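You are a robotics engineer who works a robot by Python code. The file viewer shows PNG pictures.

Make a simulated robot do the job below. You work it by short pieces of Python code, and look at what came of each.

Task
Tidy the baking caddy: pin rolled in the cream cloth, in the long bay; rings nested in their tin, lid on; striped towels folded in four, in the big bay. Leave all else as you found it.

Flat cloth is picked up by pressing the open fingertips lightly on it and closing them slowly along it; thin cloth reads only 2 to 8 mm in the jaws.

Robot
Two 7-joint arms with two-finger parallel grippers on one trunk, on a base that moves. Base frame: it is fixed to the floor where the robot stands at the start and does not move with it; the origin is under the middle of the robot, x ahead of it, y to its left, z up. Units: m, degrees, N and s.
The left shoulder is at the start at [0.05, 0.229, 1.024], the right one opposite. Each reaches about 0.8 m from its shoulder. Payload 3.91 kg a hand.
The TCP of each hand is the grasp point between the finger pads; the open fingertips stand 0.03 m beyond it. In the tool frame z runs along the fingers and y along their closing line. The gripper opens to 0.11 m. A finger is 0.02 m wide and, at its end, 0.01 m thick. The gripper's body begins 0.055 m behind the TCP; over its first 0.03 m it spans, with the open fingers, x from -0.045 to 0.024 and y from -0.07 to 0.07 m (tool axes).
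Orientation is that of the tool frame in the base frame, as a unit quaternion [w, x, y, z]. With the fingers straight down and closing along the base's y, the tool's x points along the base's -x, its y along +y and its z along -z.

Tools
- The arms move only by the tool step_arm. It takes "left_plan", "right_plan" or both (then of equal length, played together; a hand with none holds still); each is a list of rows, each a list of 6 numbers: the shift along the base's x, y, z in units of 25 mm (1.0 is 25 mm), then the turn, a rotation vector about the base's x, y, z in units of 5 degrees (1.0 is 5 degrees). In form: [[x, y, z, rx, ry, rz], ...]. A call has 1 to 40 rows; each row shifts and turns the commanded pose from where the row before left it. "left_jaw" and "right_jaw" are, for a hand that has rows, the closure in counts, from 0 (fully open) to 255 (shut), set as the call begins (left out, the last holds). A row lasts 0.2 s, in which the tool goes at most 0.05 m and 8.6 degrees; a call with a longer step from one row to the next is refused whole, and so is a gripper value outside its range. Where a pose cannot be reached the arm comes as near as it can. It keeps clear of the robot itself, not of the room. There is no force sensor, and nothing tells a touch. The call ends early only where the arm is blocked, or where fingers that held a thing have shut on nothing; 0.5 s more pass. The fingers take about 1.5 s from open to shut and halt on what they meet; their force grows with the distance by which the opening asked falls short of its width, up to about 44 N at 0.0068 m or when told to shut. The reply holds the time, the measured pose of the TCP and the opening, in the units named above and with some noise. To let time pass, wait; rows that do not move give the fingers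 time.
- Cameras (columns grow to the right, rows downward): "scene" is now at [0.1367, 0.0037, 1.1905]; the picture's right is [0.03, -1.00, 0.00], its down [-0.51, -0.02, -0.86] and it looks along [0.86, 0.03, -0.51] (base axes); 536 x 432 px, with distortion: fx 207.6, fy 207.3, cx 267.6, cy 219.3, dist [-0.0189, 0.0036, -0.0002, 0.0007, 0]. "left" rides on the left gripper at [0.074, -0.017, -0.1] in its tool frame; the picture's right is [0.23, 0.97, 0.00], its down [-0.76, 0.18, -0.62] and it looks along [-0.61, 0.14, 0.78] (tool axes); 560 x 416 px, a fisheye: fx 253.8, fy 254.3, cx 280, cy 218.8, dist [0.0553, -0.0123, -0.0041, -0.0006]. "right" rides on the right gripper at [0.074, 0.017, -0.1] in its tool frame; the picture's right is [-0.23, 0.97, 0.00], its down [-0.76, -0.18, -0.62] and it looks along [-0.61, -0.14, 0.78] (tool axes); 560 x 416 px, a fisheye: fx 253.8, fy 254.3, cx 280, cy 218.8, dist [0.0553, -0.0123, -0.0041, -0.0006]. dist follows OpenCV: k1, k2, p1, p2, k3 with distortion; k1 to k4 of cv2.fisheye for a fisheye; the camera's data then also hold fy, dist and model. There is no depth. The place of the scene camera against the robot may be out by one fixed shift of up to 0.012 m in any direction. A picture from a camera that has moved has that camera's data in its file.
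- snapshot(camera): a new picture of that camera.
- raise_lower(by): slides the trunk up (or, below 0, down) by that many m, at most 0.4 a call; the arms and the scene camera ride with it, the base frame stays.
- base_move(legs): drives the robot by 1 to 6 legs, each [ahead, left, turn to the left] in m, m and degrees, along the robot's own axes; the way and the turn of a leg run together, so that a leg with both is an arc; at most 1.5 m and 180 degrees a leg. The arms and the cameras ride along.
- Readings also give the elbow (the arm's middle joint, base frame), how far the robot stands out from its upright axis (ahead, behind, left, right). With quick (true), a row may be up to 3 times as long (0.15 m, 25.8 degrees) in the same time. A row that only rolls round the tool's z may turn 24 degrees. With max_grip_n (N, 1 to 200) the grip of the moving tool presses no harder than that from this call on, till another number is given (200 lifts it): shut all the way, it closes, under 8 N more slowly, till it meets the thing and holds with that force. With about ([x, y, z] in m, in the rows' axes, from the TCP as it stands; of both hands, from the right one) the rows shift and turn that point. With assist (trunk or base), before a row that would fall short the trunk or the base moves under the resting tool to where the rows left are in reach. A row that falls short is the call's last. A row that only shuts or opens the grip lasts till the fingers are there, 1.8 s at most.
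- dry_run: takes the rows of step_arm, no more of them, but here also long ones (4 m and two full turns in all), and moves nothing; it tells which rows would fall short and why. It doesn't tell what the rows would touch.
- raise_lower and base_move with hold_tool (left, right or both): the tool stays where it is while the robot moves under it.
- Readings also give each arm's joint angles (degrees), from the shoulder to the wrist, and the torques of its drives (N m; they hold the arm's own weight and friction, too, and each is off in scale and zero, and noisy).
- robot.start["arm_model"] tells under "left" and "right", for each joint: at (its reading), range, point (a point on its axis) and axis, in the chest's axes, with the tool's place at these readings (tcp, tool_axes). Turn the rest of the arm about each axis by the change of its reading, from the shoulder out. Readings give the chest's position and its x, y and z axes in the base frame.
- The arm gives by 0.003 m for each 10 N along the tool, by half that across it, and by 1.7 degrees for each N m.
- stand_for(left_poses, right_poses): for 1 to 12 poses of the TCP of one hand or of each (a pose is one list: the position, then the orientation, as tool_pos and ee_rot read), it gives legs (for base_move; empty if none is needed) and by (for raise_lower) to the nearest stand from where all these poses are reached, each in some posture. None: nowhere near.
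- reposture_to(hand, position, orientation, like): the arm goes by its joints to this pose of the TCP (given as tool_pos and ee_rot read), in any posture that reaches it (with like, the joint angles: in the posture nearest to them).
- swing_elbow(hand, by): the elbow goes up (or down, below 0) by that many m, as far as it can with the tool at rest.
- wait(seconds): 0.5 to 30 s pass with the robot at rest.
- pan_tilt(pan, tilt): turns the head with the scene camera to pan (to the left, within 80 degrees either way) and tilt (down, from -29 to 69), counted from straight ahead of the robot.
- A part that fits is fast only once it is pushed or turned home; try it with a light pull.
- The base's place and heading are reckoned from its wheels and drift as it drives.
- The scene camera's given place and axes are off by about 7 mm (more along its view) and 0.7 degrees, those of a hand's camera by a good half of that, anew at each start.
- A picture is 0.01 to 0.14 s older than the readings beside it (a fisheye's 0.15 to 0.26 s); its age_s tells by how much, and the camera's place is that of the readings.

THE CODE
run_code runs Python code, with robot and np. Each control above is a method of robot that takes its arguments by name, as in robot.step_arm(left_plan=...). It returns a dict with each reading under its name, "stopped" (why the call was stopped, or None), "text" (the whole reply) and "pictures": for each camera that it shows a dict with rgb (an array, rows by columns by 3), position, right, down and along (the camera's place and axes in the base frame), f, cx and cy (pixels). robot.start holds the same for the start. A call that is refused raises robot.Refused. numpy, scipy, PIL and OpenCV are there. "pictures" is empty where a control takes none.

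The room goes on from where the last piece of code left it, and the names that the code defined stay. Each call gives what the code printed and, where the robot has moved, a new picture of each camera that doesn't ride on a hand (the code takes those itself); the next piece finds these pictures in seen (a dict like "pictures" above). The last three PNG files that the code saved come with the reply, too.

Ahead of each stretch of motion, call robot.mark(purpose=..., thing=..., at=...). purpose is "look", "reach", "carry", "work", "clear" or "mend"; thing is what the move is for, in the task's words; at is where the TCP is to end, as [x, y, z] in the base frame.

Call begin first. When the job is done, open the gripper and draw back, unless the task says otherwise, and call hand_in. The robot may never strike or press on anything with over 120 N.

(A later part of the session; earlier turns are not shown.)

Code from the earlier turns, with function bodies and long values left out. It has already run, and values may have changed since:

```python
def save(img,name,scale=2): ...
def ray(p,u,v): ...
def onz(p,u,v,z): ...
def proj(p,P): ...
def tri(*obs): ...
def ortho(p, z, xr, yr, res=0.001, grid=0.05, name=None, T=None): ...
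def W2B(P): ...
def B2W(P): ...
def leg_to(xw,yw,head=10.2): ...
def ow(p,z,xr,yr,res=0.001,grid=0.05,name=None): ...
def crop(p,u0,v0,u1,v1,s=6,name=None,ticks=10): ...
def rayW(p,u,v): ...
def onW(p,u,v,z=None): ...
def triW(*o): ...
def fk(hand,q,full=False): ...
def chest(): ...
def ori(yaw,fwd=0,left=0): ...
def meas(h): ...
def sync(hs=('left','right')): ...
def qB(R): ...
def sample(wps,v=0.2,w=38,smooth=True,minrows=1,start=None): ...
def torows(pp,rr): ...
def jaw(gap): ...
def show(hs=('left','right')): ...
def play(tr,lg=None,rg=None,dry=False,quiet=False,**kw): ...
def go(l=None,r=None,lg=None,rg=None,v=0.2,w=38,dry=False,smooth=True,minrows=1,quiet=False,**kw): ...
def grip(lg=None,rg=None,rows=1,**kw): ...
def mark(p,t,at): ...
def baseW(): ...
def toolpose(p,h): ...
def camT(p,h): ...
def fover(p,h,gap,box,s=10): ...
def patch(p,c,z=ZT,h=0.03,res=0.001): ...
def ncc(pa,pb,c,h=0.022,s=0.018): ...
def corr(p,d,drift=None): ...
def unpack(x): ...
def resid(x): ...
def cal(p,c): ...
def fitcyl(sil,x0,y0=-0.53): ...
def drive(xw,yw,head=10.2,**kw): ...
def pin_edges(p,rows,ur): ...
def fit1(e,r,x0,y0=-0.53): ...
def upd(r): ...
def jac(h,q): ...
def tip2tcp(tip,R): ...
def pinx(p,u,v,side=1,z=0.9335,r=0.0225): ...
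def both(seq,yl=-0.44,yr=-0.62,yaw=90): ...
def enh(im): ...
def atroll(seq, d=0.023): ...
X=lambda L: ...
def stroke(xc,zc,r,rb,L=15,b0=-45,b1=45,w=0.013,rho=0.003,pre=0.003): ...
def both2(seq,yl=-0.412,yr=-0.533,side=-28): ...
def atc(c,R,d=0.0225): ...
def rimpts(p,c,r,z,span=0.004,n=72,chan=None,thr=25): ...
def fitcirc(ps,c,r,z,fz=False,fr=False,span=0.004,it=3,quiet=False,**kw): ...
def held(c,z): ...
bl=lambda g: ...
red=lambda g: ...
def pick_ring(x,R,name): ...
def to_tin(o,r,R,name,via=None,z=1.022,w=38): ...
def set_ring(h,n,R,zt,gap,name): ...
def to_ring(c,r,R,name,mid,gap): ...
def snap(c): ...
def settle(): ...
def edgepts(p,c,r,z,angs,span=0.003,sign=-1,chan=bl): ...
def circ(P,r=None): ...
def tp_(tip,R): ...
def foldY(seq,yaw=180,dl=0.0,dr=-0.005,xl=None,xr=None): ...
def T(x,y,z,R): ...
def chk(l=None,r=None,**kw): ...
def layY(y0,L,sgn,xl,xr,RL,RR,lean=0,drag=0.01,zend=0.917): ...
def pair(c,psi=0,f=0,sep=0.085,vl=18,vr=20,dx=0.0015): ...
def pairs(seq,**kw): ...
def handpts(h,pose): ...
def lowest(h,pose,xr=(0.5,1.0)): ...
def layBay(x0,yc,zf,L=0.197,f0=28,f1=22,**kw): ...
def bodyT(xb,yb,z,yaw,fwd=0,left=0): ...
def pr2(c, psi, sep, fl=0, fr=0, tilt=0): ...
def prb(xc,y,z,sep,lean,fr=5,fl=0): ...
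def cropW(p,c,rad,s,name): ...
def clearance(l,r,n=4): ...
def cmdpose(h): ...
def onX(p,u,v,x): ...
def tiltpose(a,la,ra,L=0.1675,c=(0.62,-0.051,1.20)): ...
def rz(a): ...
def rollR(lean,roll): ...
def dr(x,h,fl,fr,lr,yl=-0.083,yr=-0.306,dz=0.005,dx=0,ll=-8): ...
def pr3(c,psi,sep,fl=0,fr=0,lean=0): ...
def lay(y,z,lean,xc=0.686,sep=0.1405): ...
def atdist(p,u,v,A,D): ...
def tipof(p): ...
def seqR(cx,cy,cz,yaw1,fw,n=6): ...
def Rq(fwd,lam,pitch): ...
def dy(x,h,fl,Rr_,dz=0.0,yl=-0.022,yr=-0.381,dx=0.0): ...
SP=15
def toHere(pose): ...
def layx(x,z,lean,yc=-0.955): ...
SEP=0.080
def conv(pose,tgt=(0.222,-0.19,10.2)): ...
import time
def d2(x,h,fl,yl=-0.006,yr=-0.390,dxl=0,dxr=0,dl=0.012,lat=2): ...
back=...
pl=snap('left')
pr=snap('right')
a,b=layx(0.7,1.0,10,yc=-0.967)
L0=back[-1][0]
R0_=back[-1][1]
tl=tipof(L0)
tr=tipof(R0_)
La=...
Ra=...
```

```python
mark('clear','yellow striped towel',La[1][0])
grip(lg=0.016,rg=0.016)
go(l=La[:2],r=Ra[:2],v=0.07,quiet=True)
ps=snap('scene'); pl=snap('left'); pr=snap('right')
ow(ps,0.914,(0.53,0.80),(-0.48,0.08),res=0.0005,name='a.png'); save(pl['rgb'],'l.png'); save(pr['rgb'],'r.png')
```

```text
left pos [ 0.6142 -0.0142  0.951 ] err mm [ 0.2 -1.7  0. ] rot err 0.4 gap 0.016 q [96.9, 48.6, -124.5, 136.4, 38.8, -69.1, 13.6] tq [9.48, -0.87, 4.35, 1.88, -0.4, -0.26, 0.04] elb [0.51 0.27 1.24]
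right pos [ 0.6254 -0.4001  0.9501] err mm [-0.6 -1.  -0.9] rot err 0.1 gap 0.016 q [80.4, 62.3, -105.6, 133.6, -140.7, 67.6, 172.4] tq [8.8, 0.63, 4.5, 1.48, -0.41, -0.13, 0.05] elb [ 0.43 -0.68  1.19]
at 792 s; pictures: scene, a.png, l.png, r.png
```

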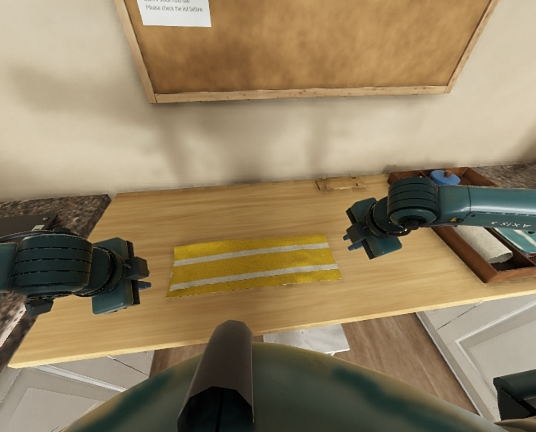

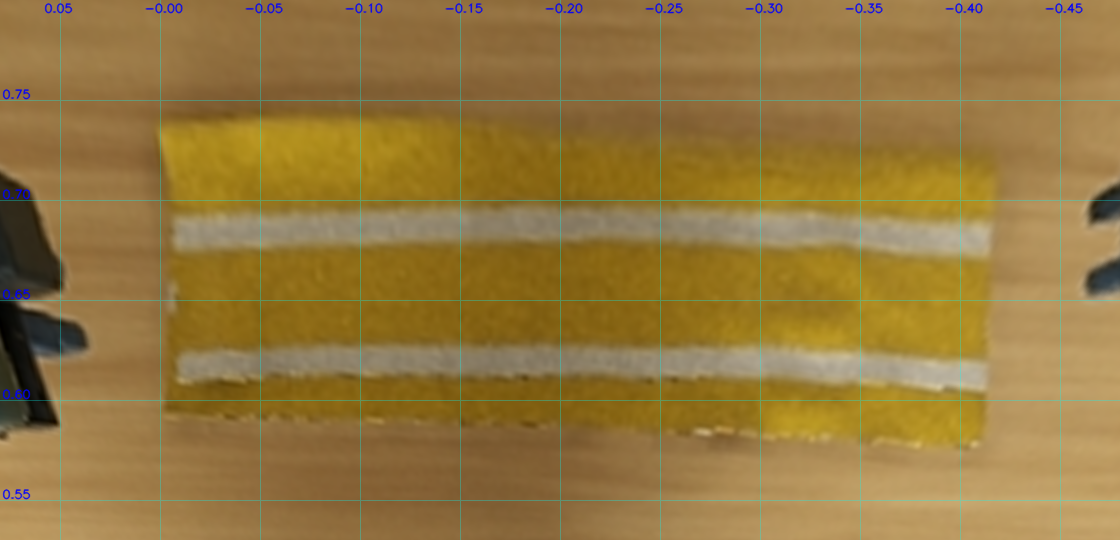

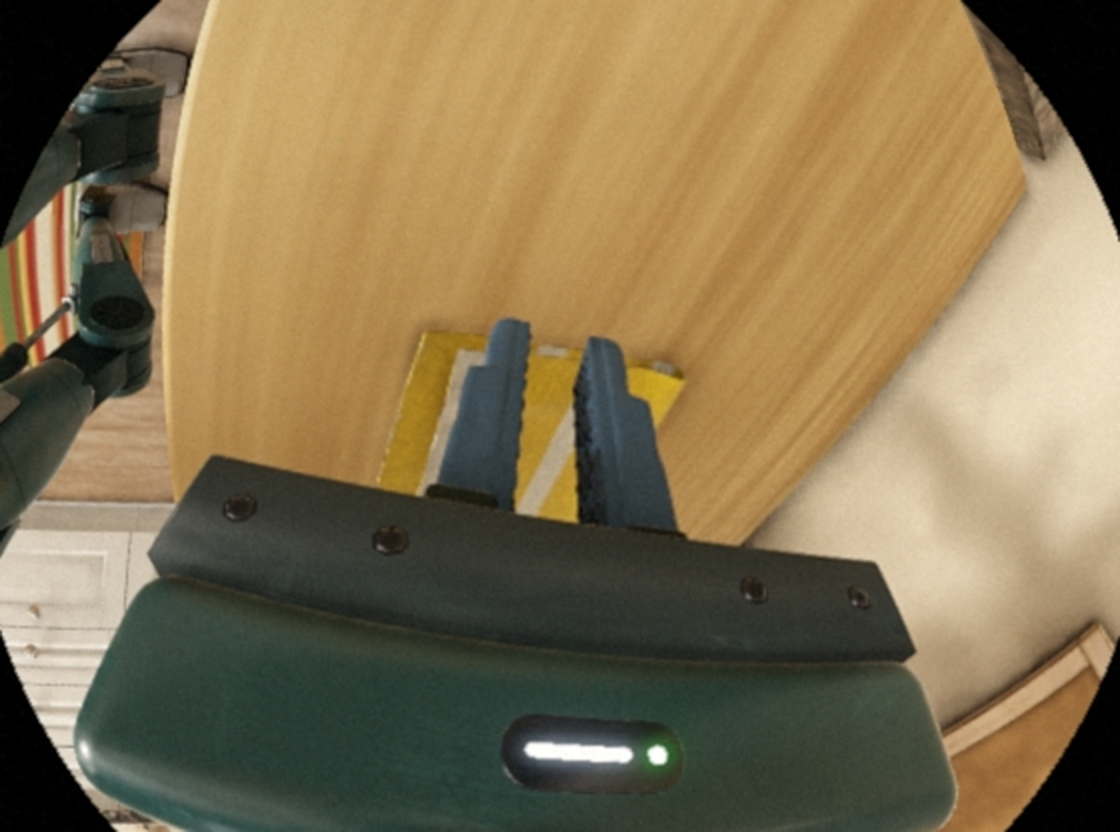

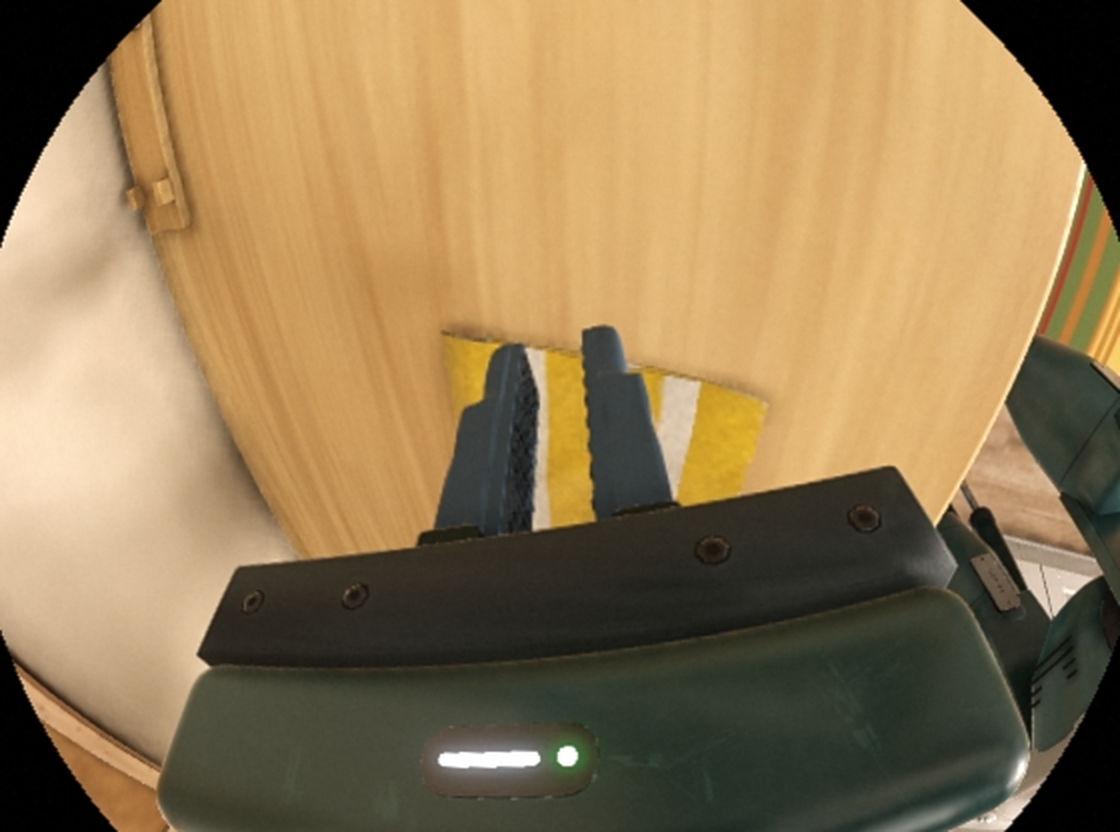

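```python
crop(pl,195,150,355,230,7,'a.png'); crop(pr,210,150,395,235,6,'b.png'); crop(ps,160,225,350,305,6,'c.png')
```

```text
at 792 s; pictures: a.png, b.png, c.png
```

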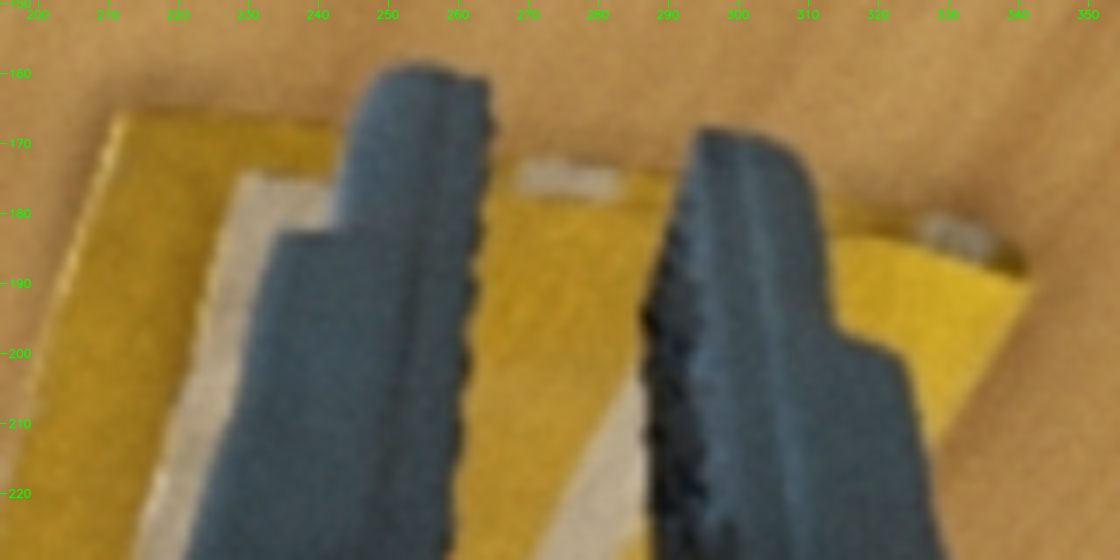

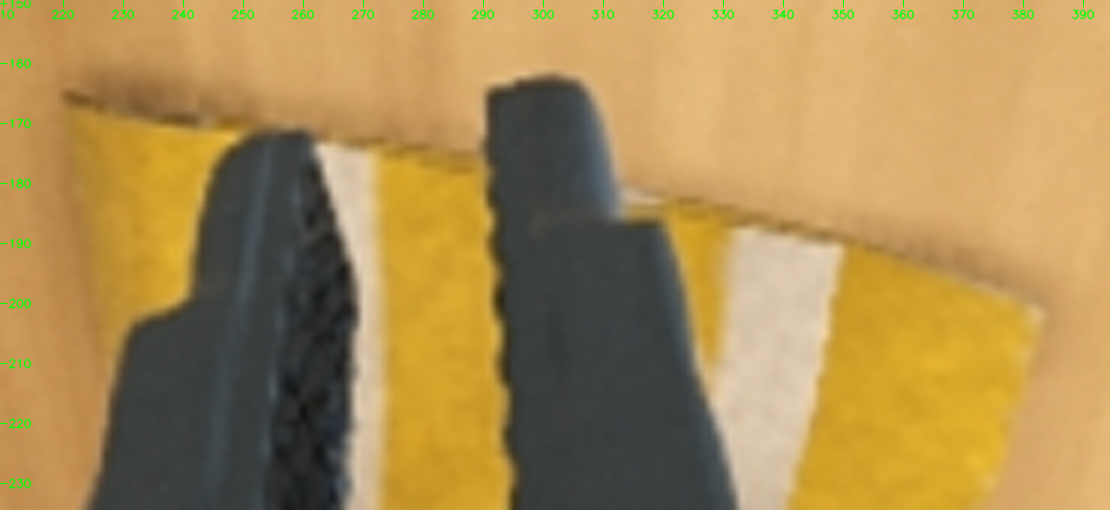

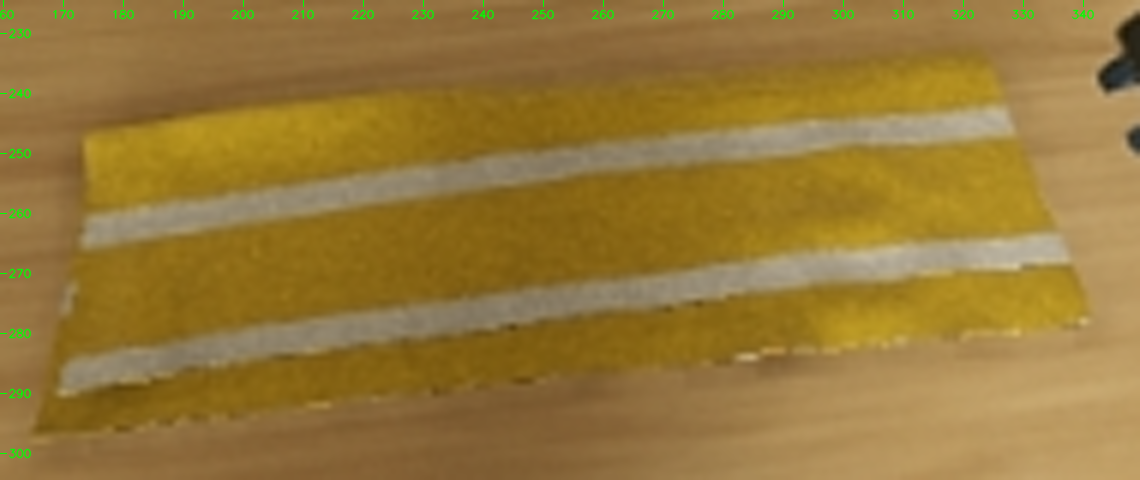

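```python
print('L plain',triW((ps,165,296.5),(pl,211.5,166.3)), onW(pl,211.5,166.3,0.9115))
print('L white',triW((ps,169,290.5),(pl,229,174.5)), onW(pl,229,174.5,0.915))
print('L bulb',triW((ps,173.5,247),(pl,342.5,190)))
print('R plain',triW((ps,341.3,278.2),(pr,383.5,201)), onW(pr,383.5,201,0.9115))
print('R white',triW((ps,337.5,268.5),(pr,350,190.5)), onW(pr,350,190.5,0.915))
print('R bulb',triW((ps,324.3,234),(pr,220.5,166)))
```

```text
L plain (array([ 0.5938, -0.0033,  0.9173]), [0.0001, 0.0001]) [ 0.59626764 -0.00697566  0.9115    ]
L white (array([ 0.6089, -0.0092,  0.9165]), [0.0013, 0.0013]) [ 0.61114506 -0.01068922  0.915     ]
L bulb (array([ 0.7257, -0.0044,  0.9288]), [0.001, 0.001])
R plain (array([ 0.5803, -0.41  ,  0.9118]), [0.0019, 0.0019]) [ 0.58186339 -0.40881262  0.9115    ]
R white (array([ 0.6078, -0.4124,  0.9106]), [0.0016, 0.0016]) [ 0.60866001 -0.41430299  0.915     ]
R bulb (array([ 0.7217, -0.4188,  0.9161]), [0.0038, 0.0038])
at 792 s; pictures: none, as the robot has not moved
```

```python
La=[T(0.607,-0.08,0.985,ori(140,17,0)),T(0.611,-0.2135,0.955,ori(178,10,0))]
Ra=[T(0.70,-0.34,0.985,ori(-40,5,0)),T(0.706,-0.2155,0.955,ori(-2,-14,0))]
print(clearance([meas('left')]+La,[meas('right')]+Ra))
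assert chk(La,Ra)=='OK'
mark('reach','yellow striped towel',La[-1][0])
go(l=La,r=Ra,lg=0.06,rg=0.06,v=0.16)
settle()
ps=snap('scene'); pl=snap('left'); pr=snap('right')
ow(pl,0.913,(0.55,0.76),(-0.45,0.03),res=0.0004,grid=0.02,name='a.png'); ow(pr,0.914,(0.55,0.76),(-0.45,0.03),res=0.0004,grid=0.02,name='b.png'); save(pl['rgb'],'l.png')
```

```text
0.042
14 rows; every row is in reach
left pos [ 0.606  -0.2147  0.9844] err mm [ 0.2 -1.2 -0.1] rot err 0.2 gap 0.0594 q [86.8, 11.4, -97.2, 107.6, 74.7, -85.0, 97.1] tq [12.71, -0.68, 6.38, 0.66, -0.05, -0.15, 0.06] elb [0.59 0.08 1.21]
right pos [ 0.7126 -0.216   0.9832] err mm [-0.6 -0.5 -0.9] rot err 0.4 gap 0.0596 q [87.3, 11.0, -97.2, 69.7, -77.7, 89.5, 58.5] tq [15.62, -0.26, 4.95, 0.36, 0.19, -0.04, 0.06] elb [ 0.58 -0.46  1.21]
at 796 s; pictures: scene, a.png, b.png, l.png
```

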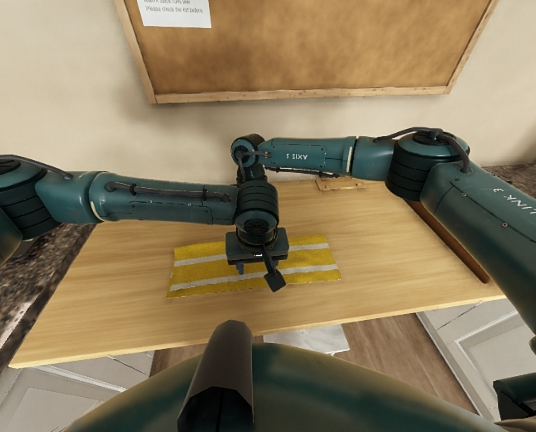

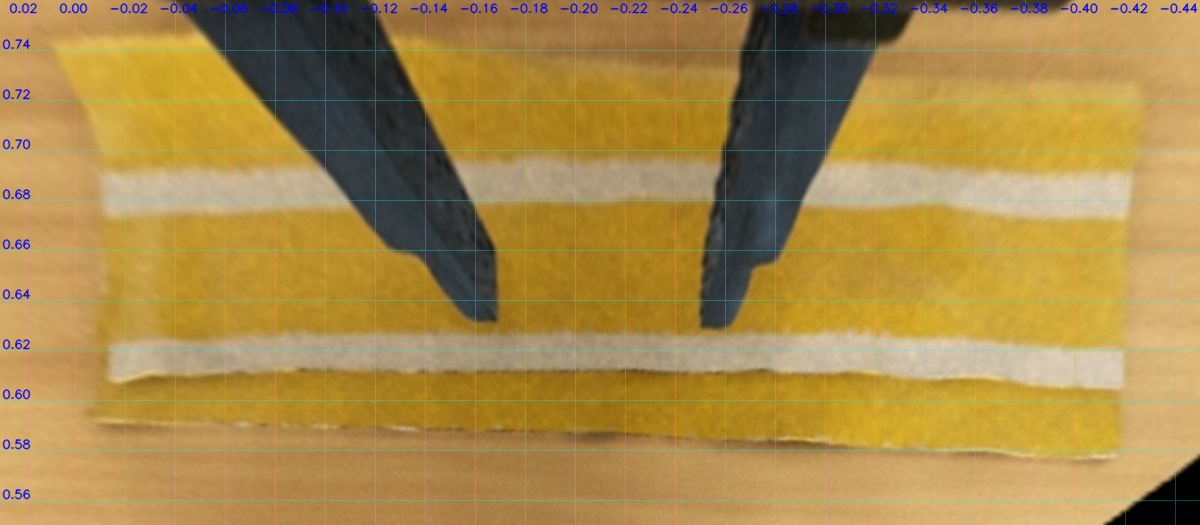

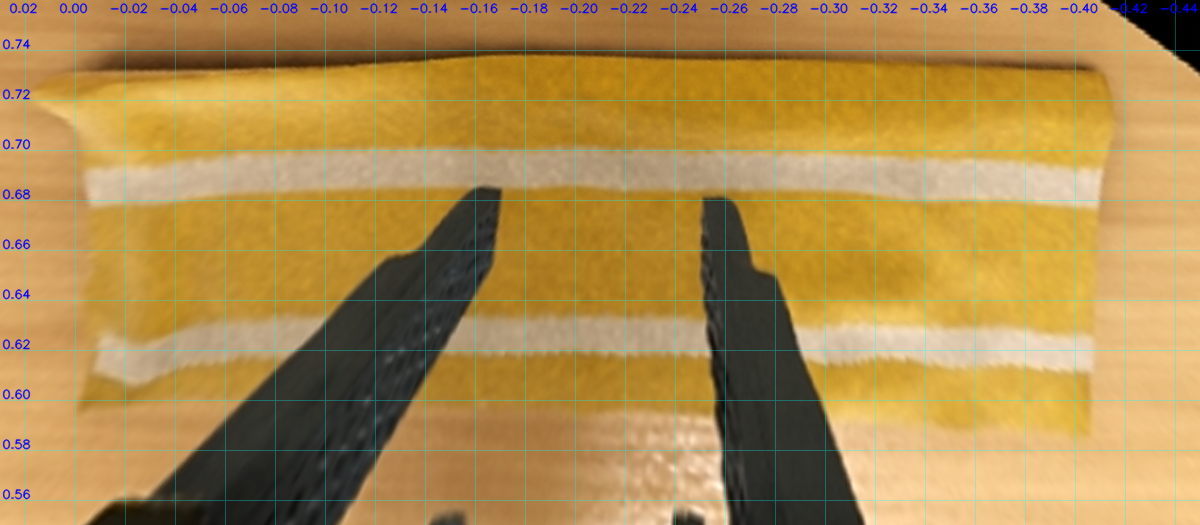

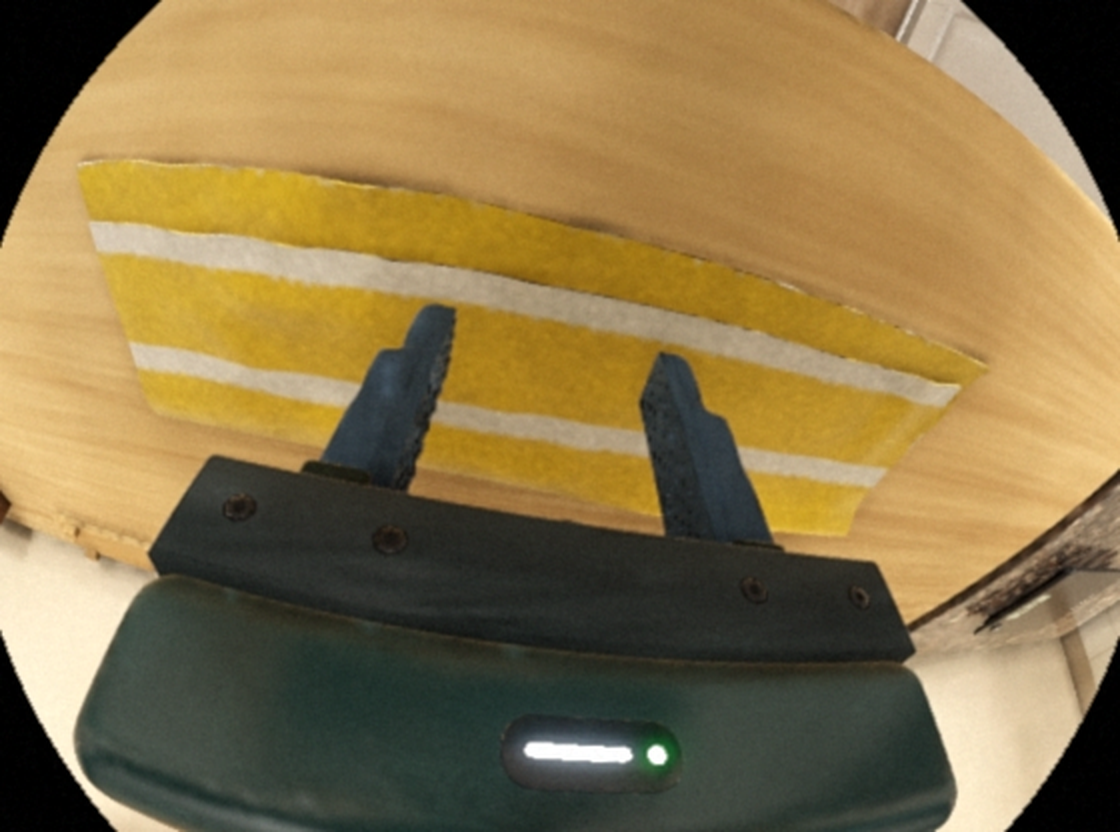

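```python
RLp=ori(178.5,10,0); RRp=ori(-1,-14,0)
La=[T(0.609,-0.2148,0.93,RLp),T(0.609,-0.2148,0.9106,RLp)]
Ra=[T(0.7115,-0.208,0.932,RRp),T(0.7115,-0.208,0.9128,RRp)]
mark('reach','yellow striped towel',La[-1][0])
go(l=La,r=Ra,v=0.05)
ps=snap('scene'); pl=snap('left'); pr=snap('right')
print(tipof(meas('left')),tipof(meas('right')))
save(pl['rgb'],'l.png'); save(pr['rgb'],'r.png'); ow(ps,0.914,(0.53,0.80),(-0.48,0.08),res=0.0005,name='a.png')
```

```text
left pos [ 0.6037 -0.2166  0.9443] err mm [-0.1 -1.8  4.2] rot err 0.5 gap 0.0592 q [83.6, 10.5, -101.4, 106.0, 70.1, -81.0, 98.5] tq [10.02, -0.9, 4.08, 0.77, -0.03, 0.28, 0.04] elb [0.59 0.08 1.19]
right pos [ 0.7182 -0.2091  0.9435] err mm [-0.5 -1.1  1.6] rot err 0.2 gap 0.0596 q [83.5, 8.1, -98.9, 64.4, -79.9, 86.6, 55.1] tq [13.91, -0.86, 3.93, 0.3, 0.18, -0.17, -0.01] elb [ 0.58 -0.44  1.19]
[ 0.60900761 -0.2168037   0.91477745] [ 0.71085971 -0.20914996  0.91441805]
at 797 s; pictures: scene, l.png, r.png, a.png
```

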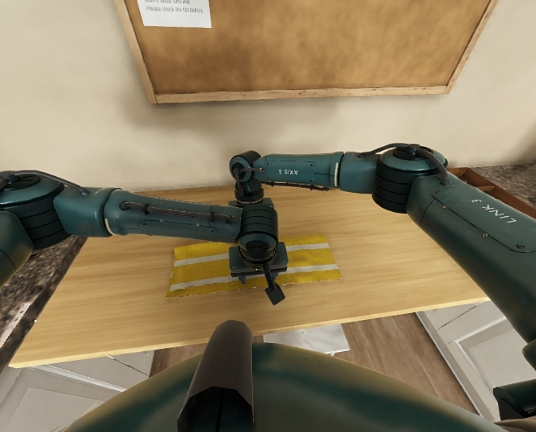

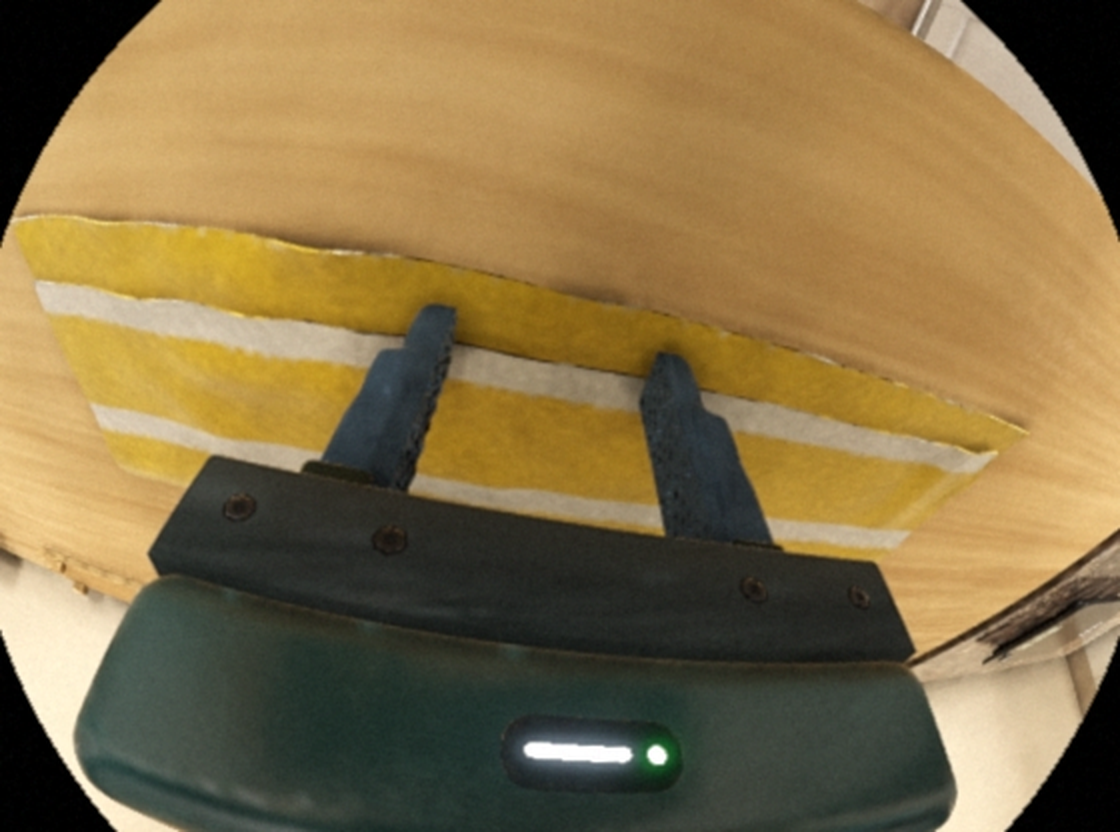

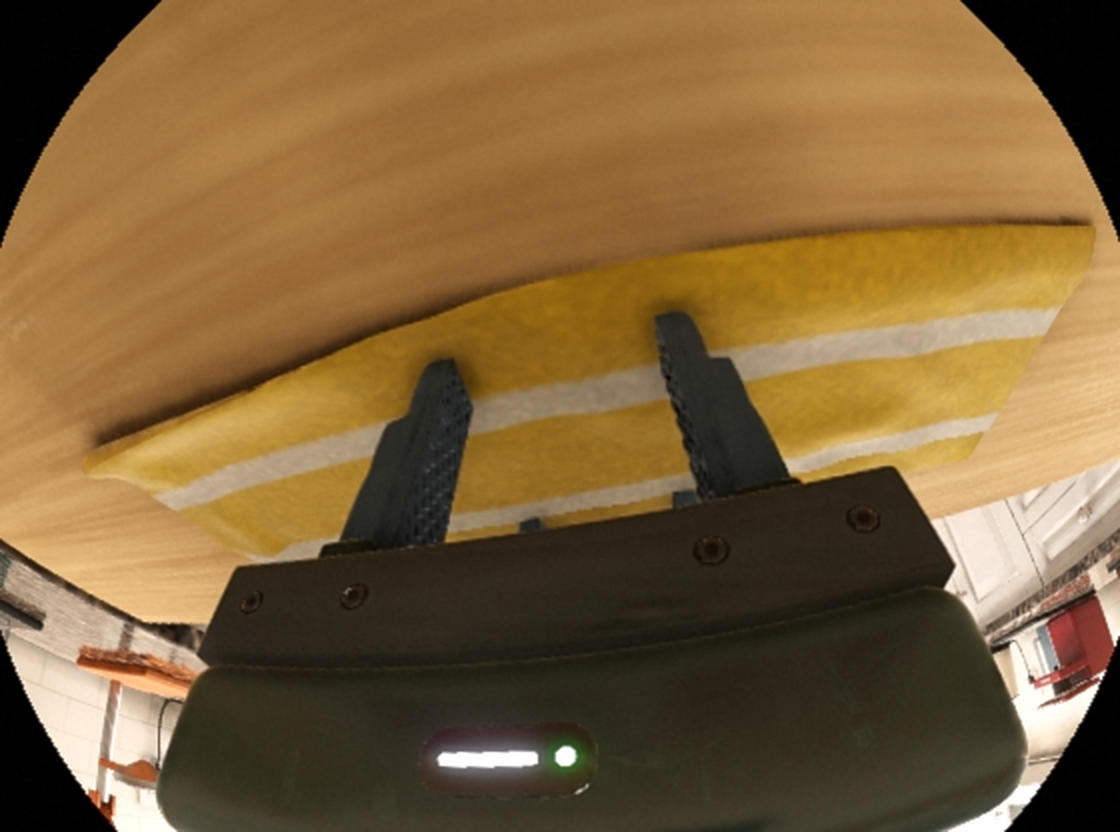

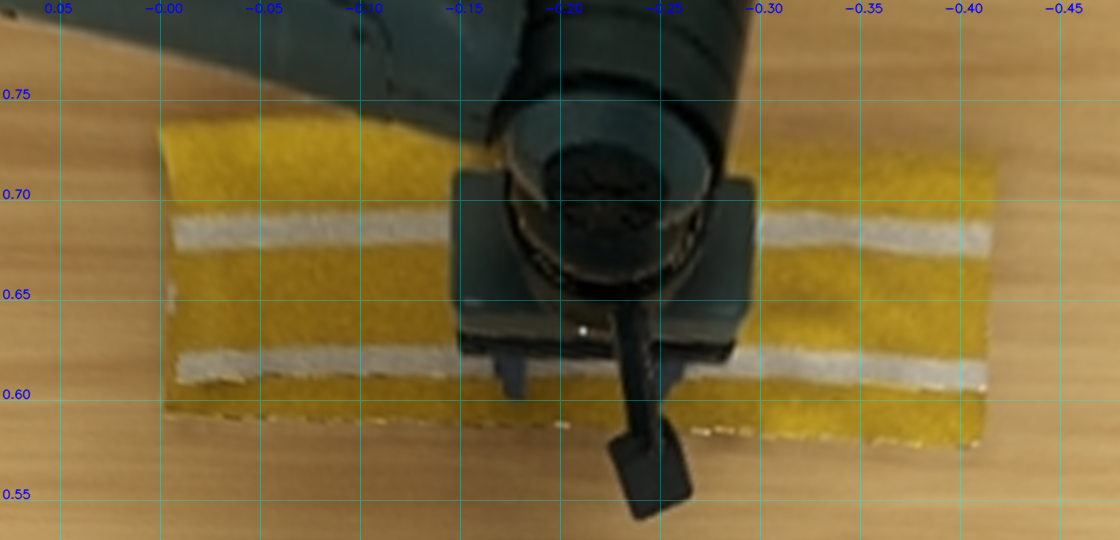

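```python
mark('work','yellow striped towel',La[-1][0])
grip(lg=0,rg=0,max_grip_n=7.5)
ps=snap('scene'); pl=snap('left'); pr=snap('right')
save(pl['rgb'],'l.png'); save(pr['rgb'],'r.png'); ow(ps,0.914,(0.53,0.80),(-0.48,0.08),res=0.0005,name='a.png')
```

```text
left pos [ 0.6041 -0.2174  0.9438] err mm [ 0.4 -2.6  3.7] rot err 0.3 gap 0.012 q [83.4, 10.4, -101.2, 105.6, 70.3, -81.2, 98.2] tq [9.8, -0.4, 2.88, 0.55, 0.18, -0.39, -0.03] elb [0.59 0.08 1.19]
right pos [ 0.7181 -0.2089  0.9434] err mm [-0.7 -0.9  1.5] rot err 0.4 gap 0.0108 q [83.5, 8.3, -98.8, 64.9, -80.1, 86.2, 55.2] tq [14.47, -0.14, 3.34, 0.14, 0.06, 0.05, 0.06] elb [ 0.58 -0.44  1.19]
at 801 s; pictures: scene, l.png, r.png, a.png
```

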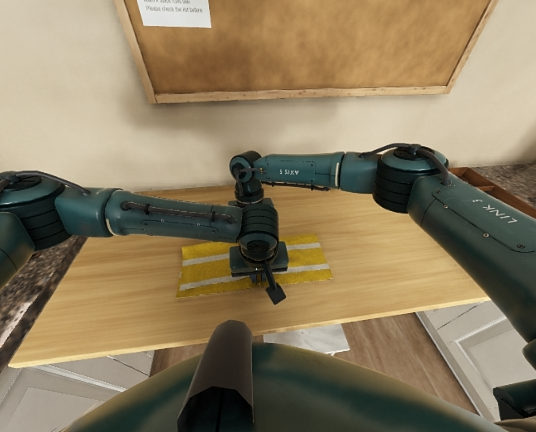

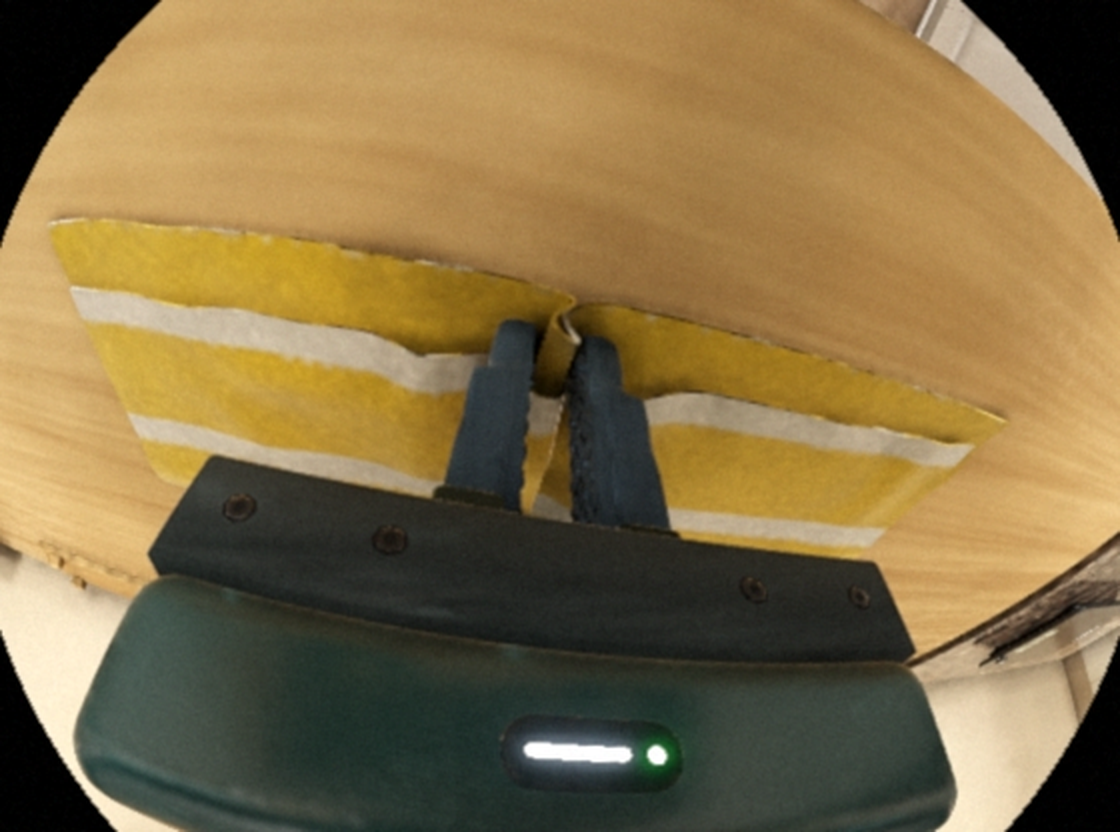

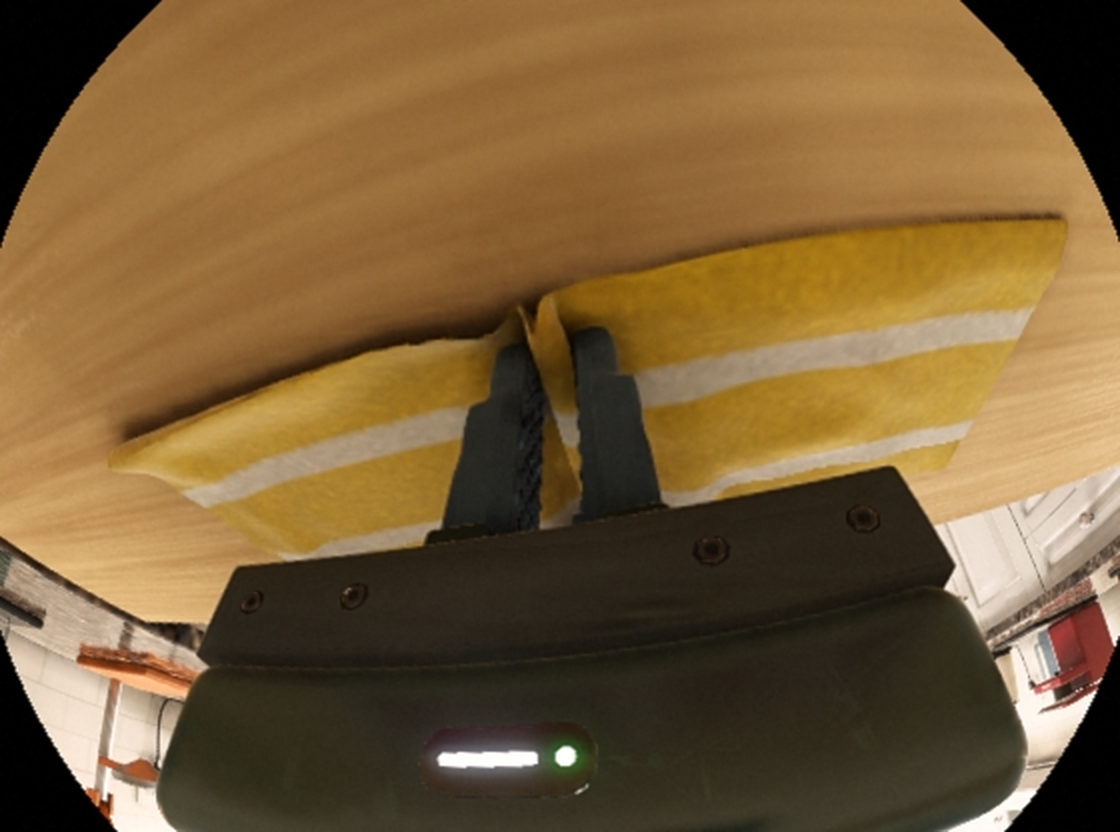

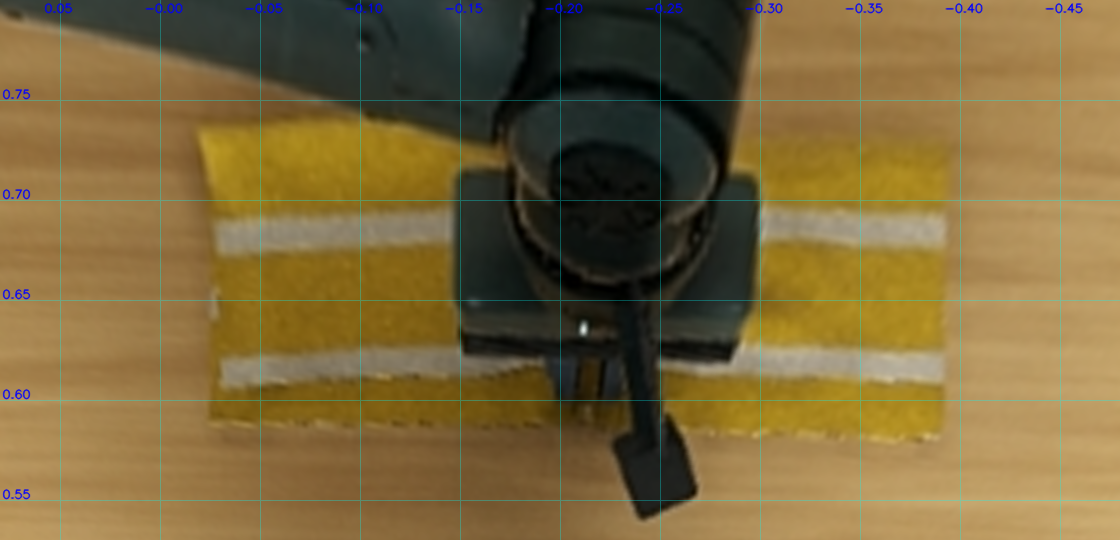

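```python
grip(lg=0,rg=0,max_grip_n=40)
ps=snap('scene'); pl=snap('left'); pr=snap('right')
save(pl['rgb'],'l.png'); save(pr['rgb'],'r.png'); ow(ps,0.914,(0.53,0.80),(-0.48,0.08),res=0.0005,name='a.png')
```

```text
left pos [ 0.6043 -0.2173  0.9439] err mm [ 0.5 -2.5  3.8] rot err 0.3 gap 0.008 q [83.4, 10.5, -101.2, 105.8, 70.1, -81.2, 98.2] tq [9.33, -0.11, 2.58, 1.02, 0.59, -0.23, -0.07] elb [0.59 0.08 1.19]
right pos [ 0.7181 -0.209   0.9434] err mm [-0.6 -1.   1.5] rot err 0.4 gap 0.0084 q [83.5, 8.2, -98.8, 64.7, -80.0, 86.4, 55.1] tq [14.41, -0.46, 3.46, 0.38, 0.07, -0.13, 0.09] elb [ 0.58 -0.44  1.19]
at 802 s; pictures: scene, l.png, r.png, a.png
```

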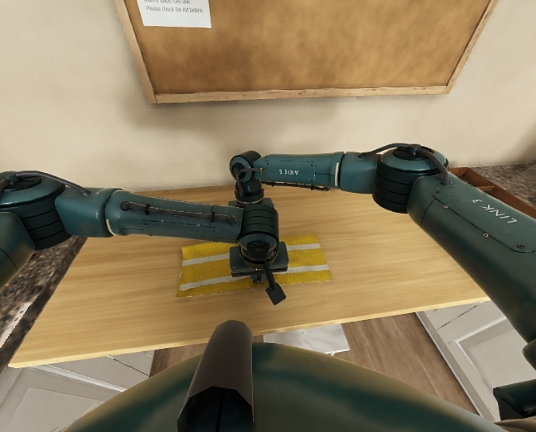

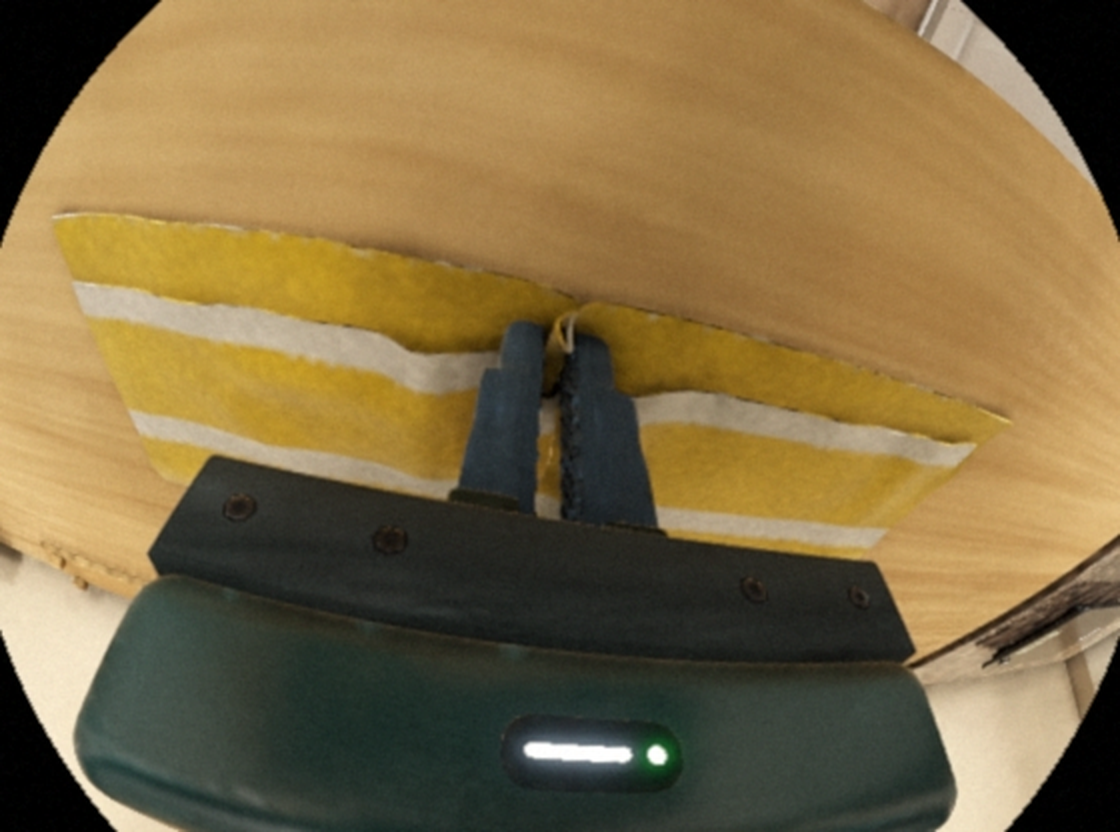

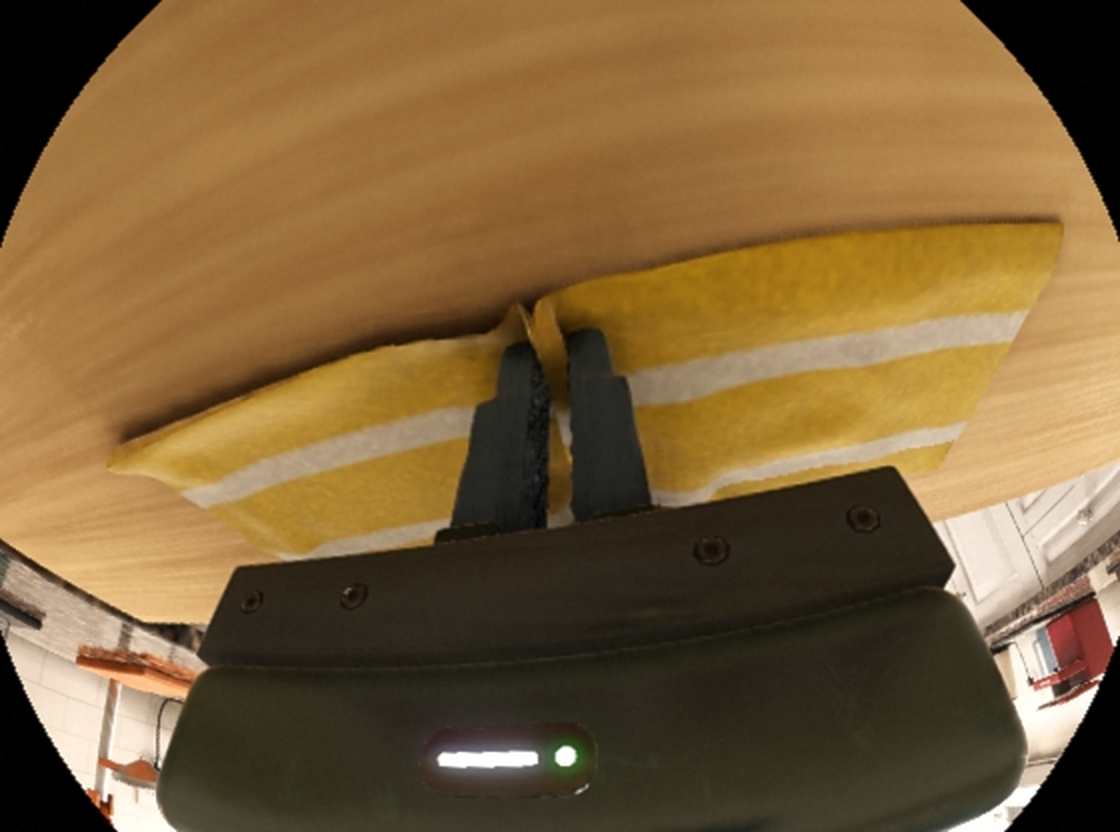

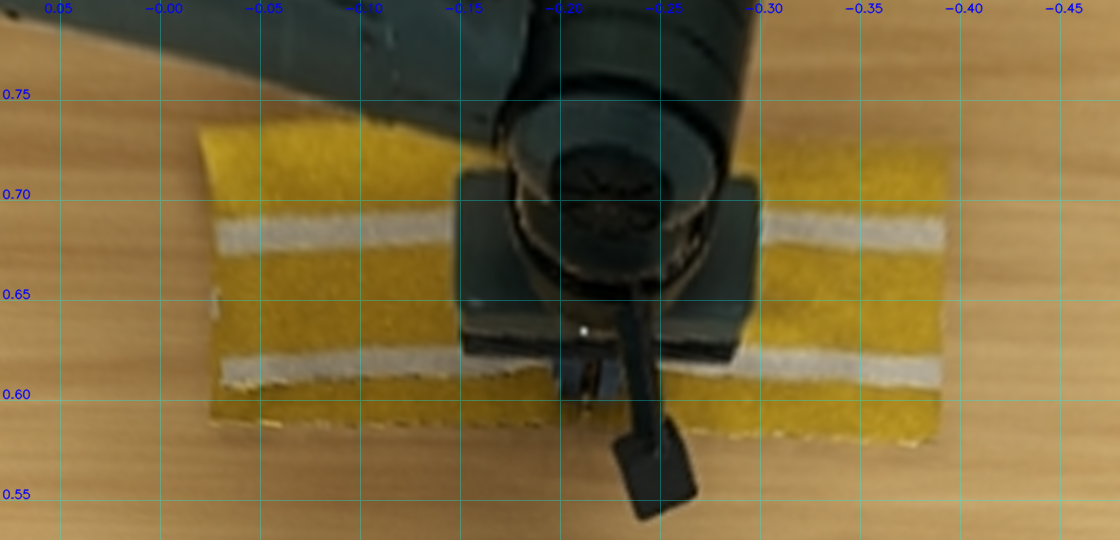

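```python
time.sleep(1.0)
ps=snap('scene'); pl=snap('left'); pr=snap('right'); show()
crop(pl,230,135,330,265,8,'a.png'); crop(pr,225,135,325,270,8,'b.png')
```

```text
left pos [ 0.6043 -0.2173  0.9439] err mm [ 0.5 -2.5  3.8] rot err 0.3 gap 0.008 q [83.4, 10.5, -101.2, 105.8, 70.1, -81.2, 98.2] tq [9.33, -0.11, 2.58, 1.02, 0.59, -0.23, -0.07] elb [0.59 0.08 1.19]
right pos [ 0.7181 -0.209   0.9434] err mm [-0.6 -1.   1.5] rot err 0.4 gap 0.0084 q [83.5, 8.2, -98.8, 64.7, -80.0, 86.4, 55.1] tq [14.41, -0.46, 3.46, 0.38, 0.07, -0.13, 0.09] elb [ 0.58 -0.44  1.19]
at 802 s; pictures: a.png, b.png
```

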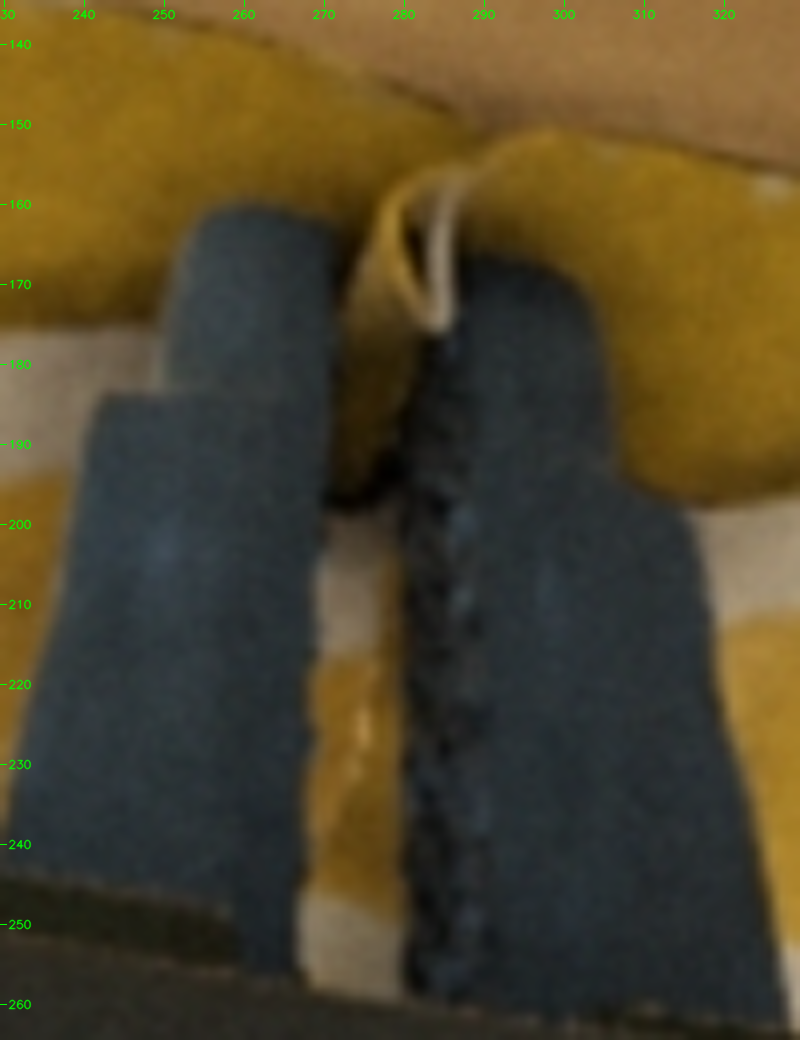

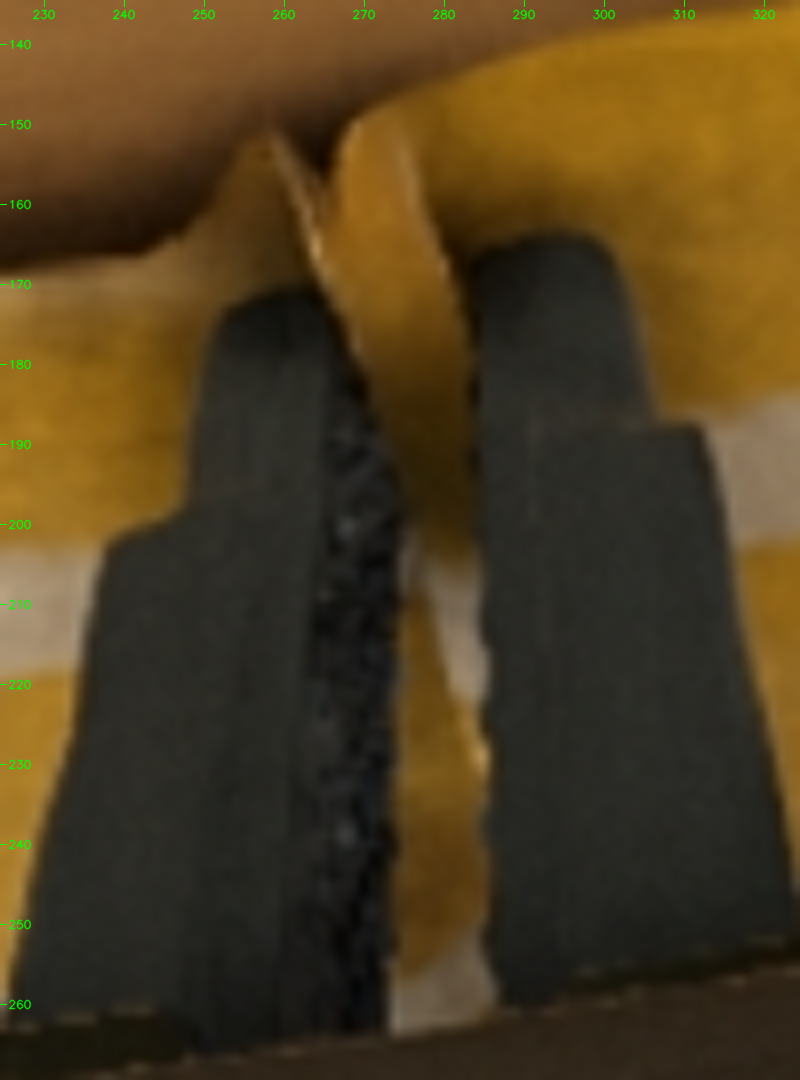

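```python
def pp(z): return T(0.609,-0.2155,z+0.0005,RLp),T(0.7115,-0.208,z,RRp)
a,b=pp(0.945)
mark('work','yellow striped towel',pp(1.15)[0][0])
go(l=[a],r=[b],v=0.035)
ps=snap('scene'); pl=snap('left'); pr=snap('right')
save(pl['rgb'],'l.png'); save(pr['rgb'],'r.png'); ow(ps,0.914,(0.53,0.80),(-0.48,0.08),res=0.0005,name='a.png')
```

```text
left pos [ 0.6044 -0.2164  0.9745] err mm [ 0.6 -0.9 -0.5] rot err 0.3 gap 0.0032 q [86.0, 10.9, -98.1, 107.4, 73.4, -84.3, 98.2] tq [12.98, -1.69, 6.25, 1.72, 0.54, -0.04, 0.06] elb [0.59 0.08 1.2 ]
right pos [ 0.717  -0.2089  0.9729] err mm [-1.7 -0.9 -1.2] rot err 0.4 gap 0.0084 q [86.3, 9.0, -97.4, 66.7, -78.3, 89.2, 56.4] tq [16.16, 0.16, 4.52, -1.07, -0.2, -0.34, 0.07] elb [ 0.58 -0.45  1.2 ]
at 803 s; pictures: scene, l.png, r.png, a.png
```

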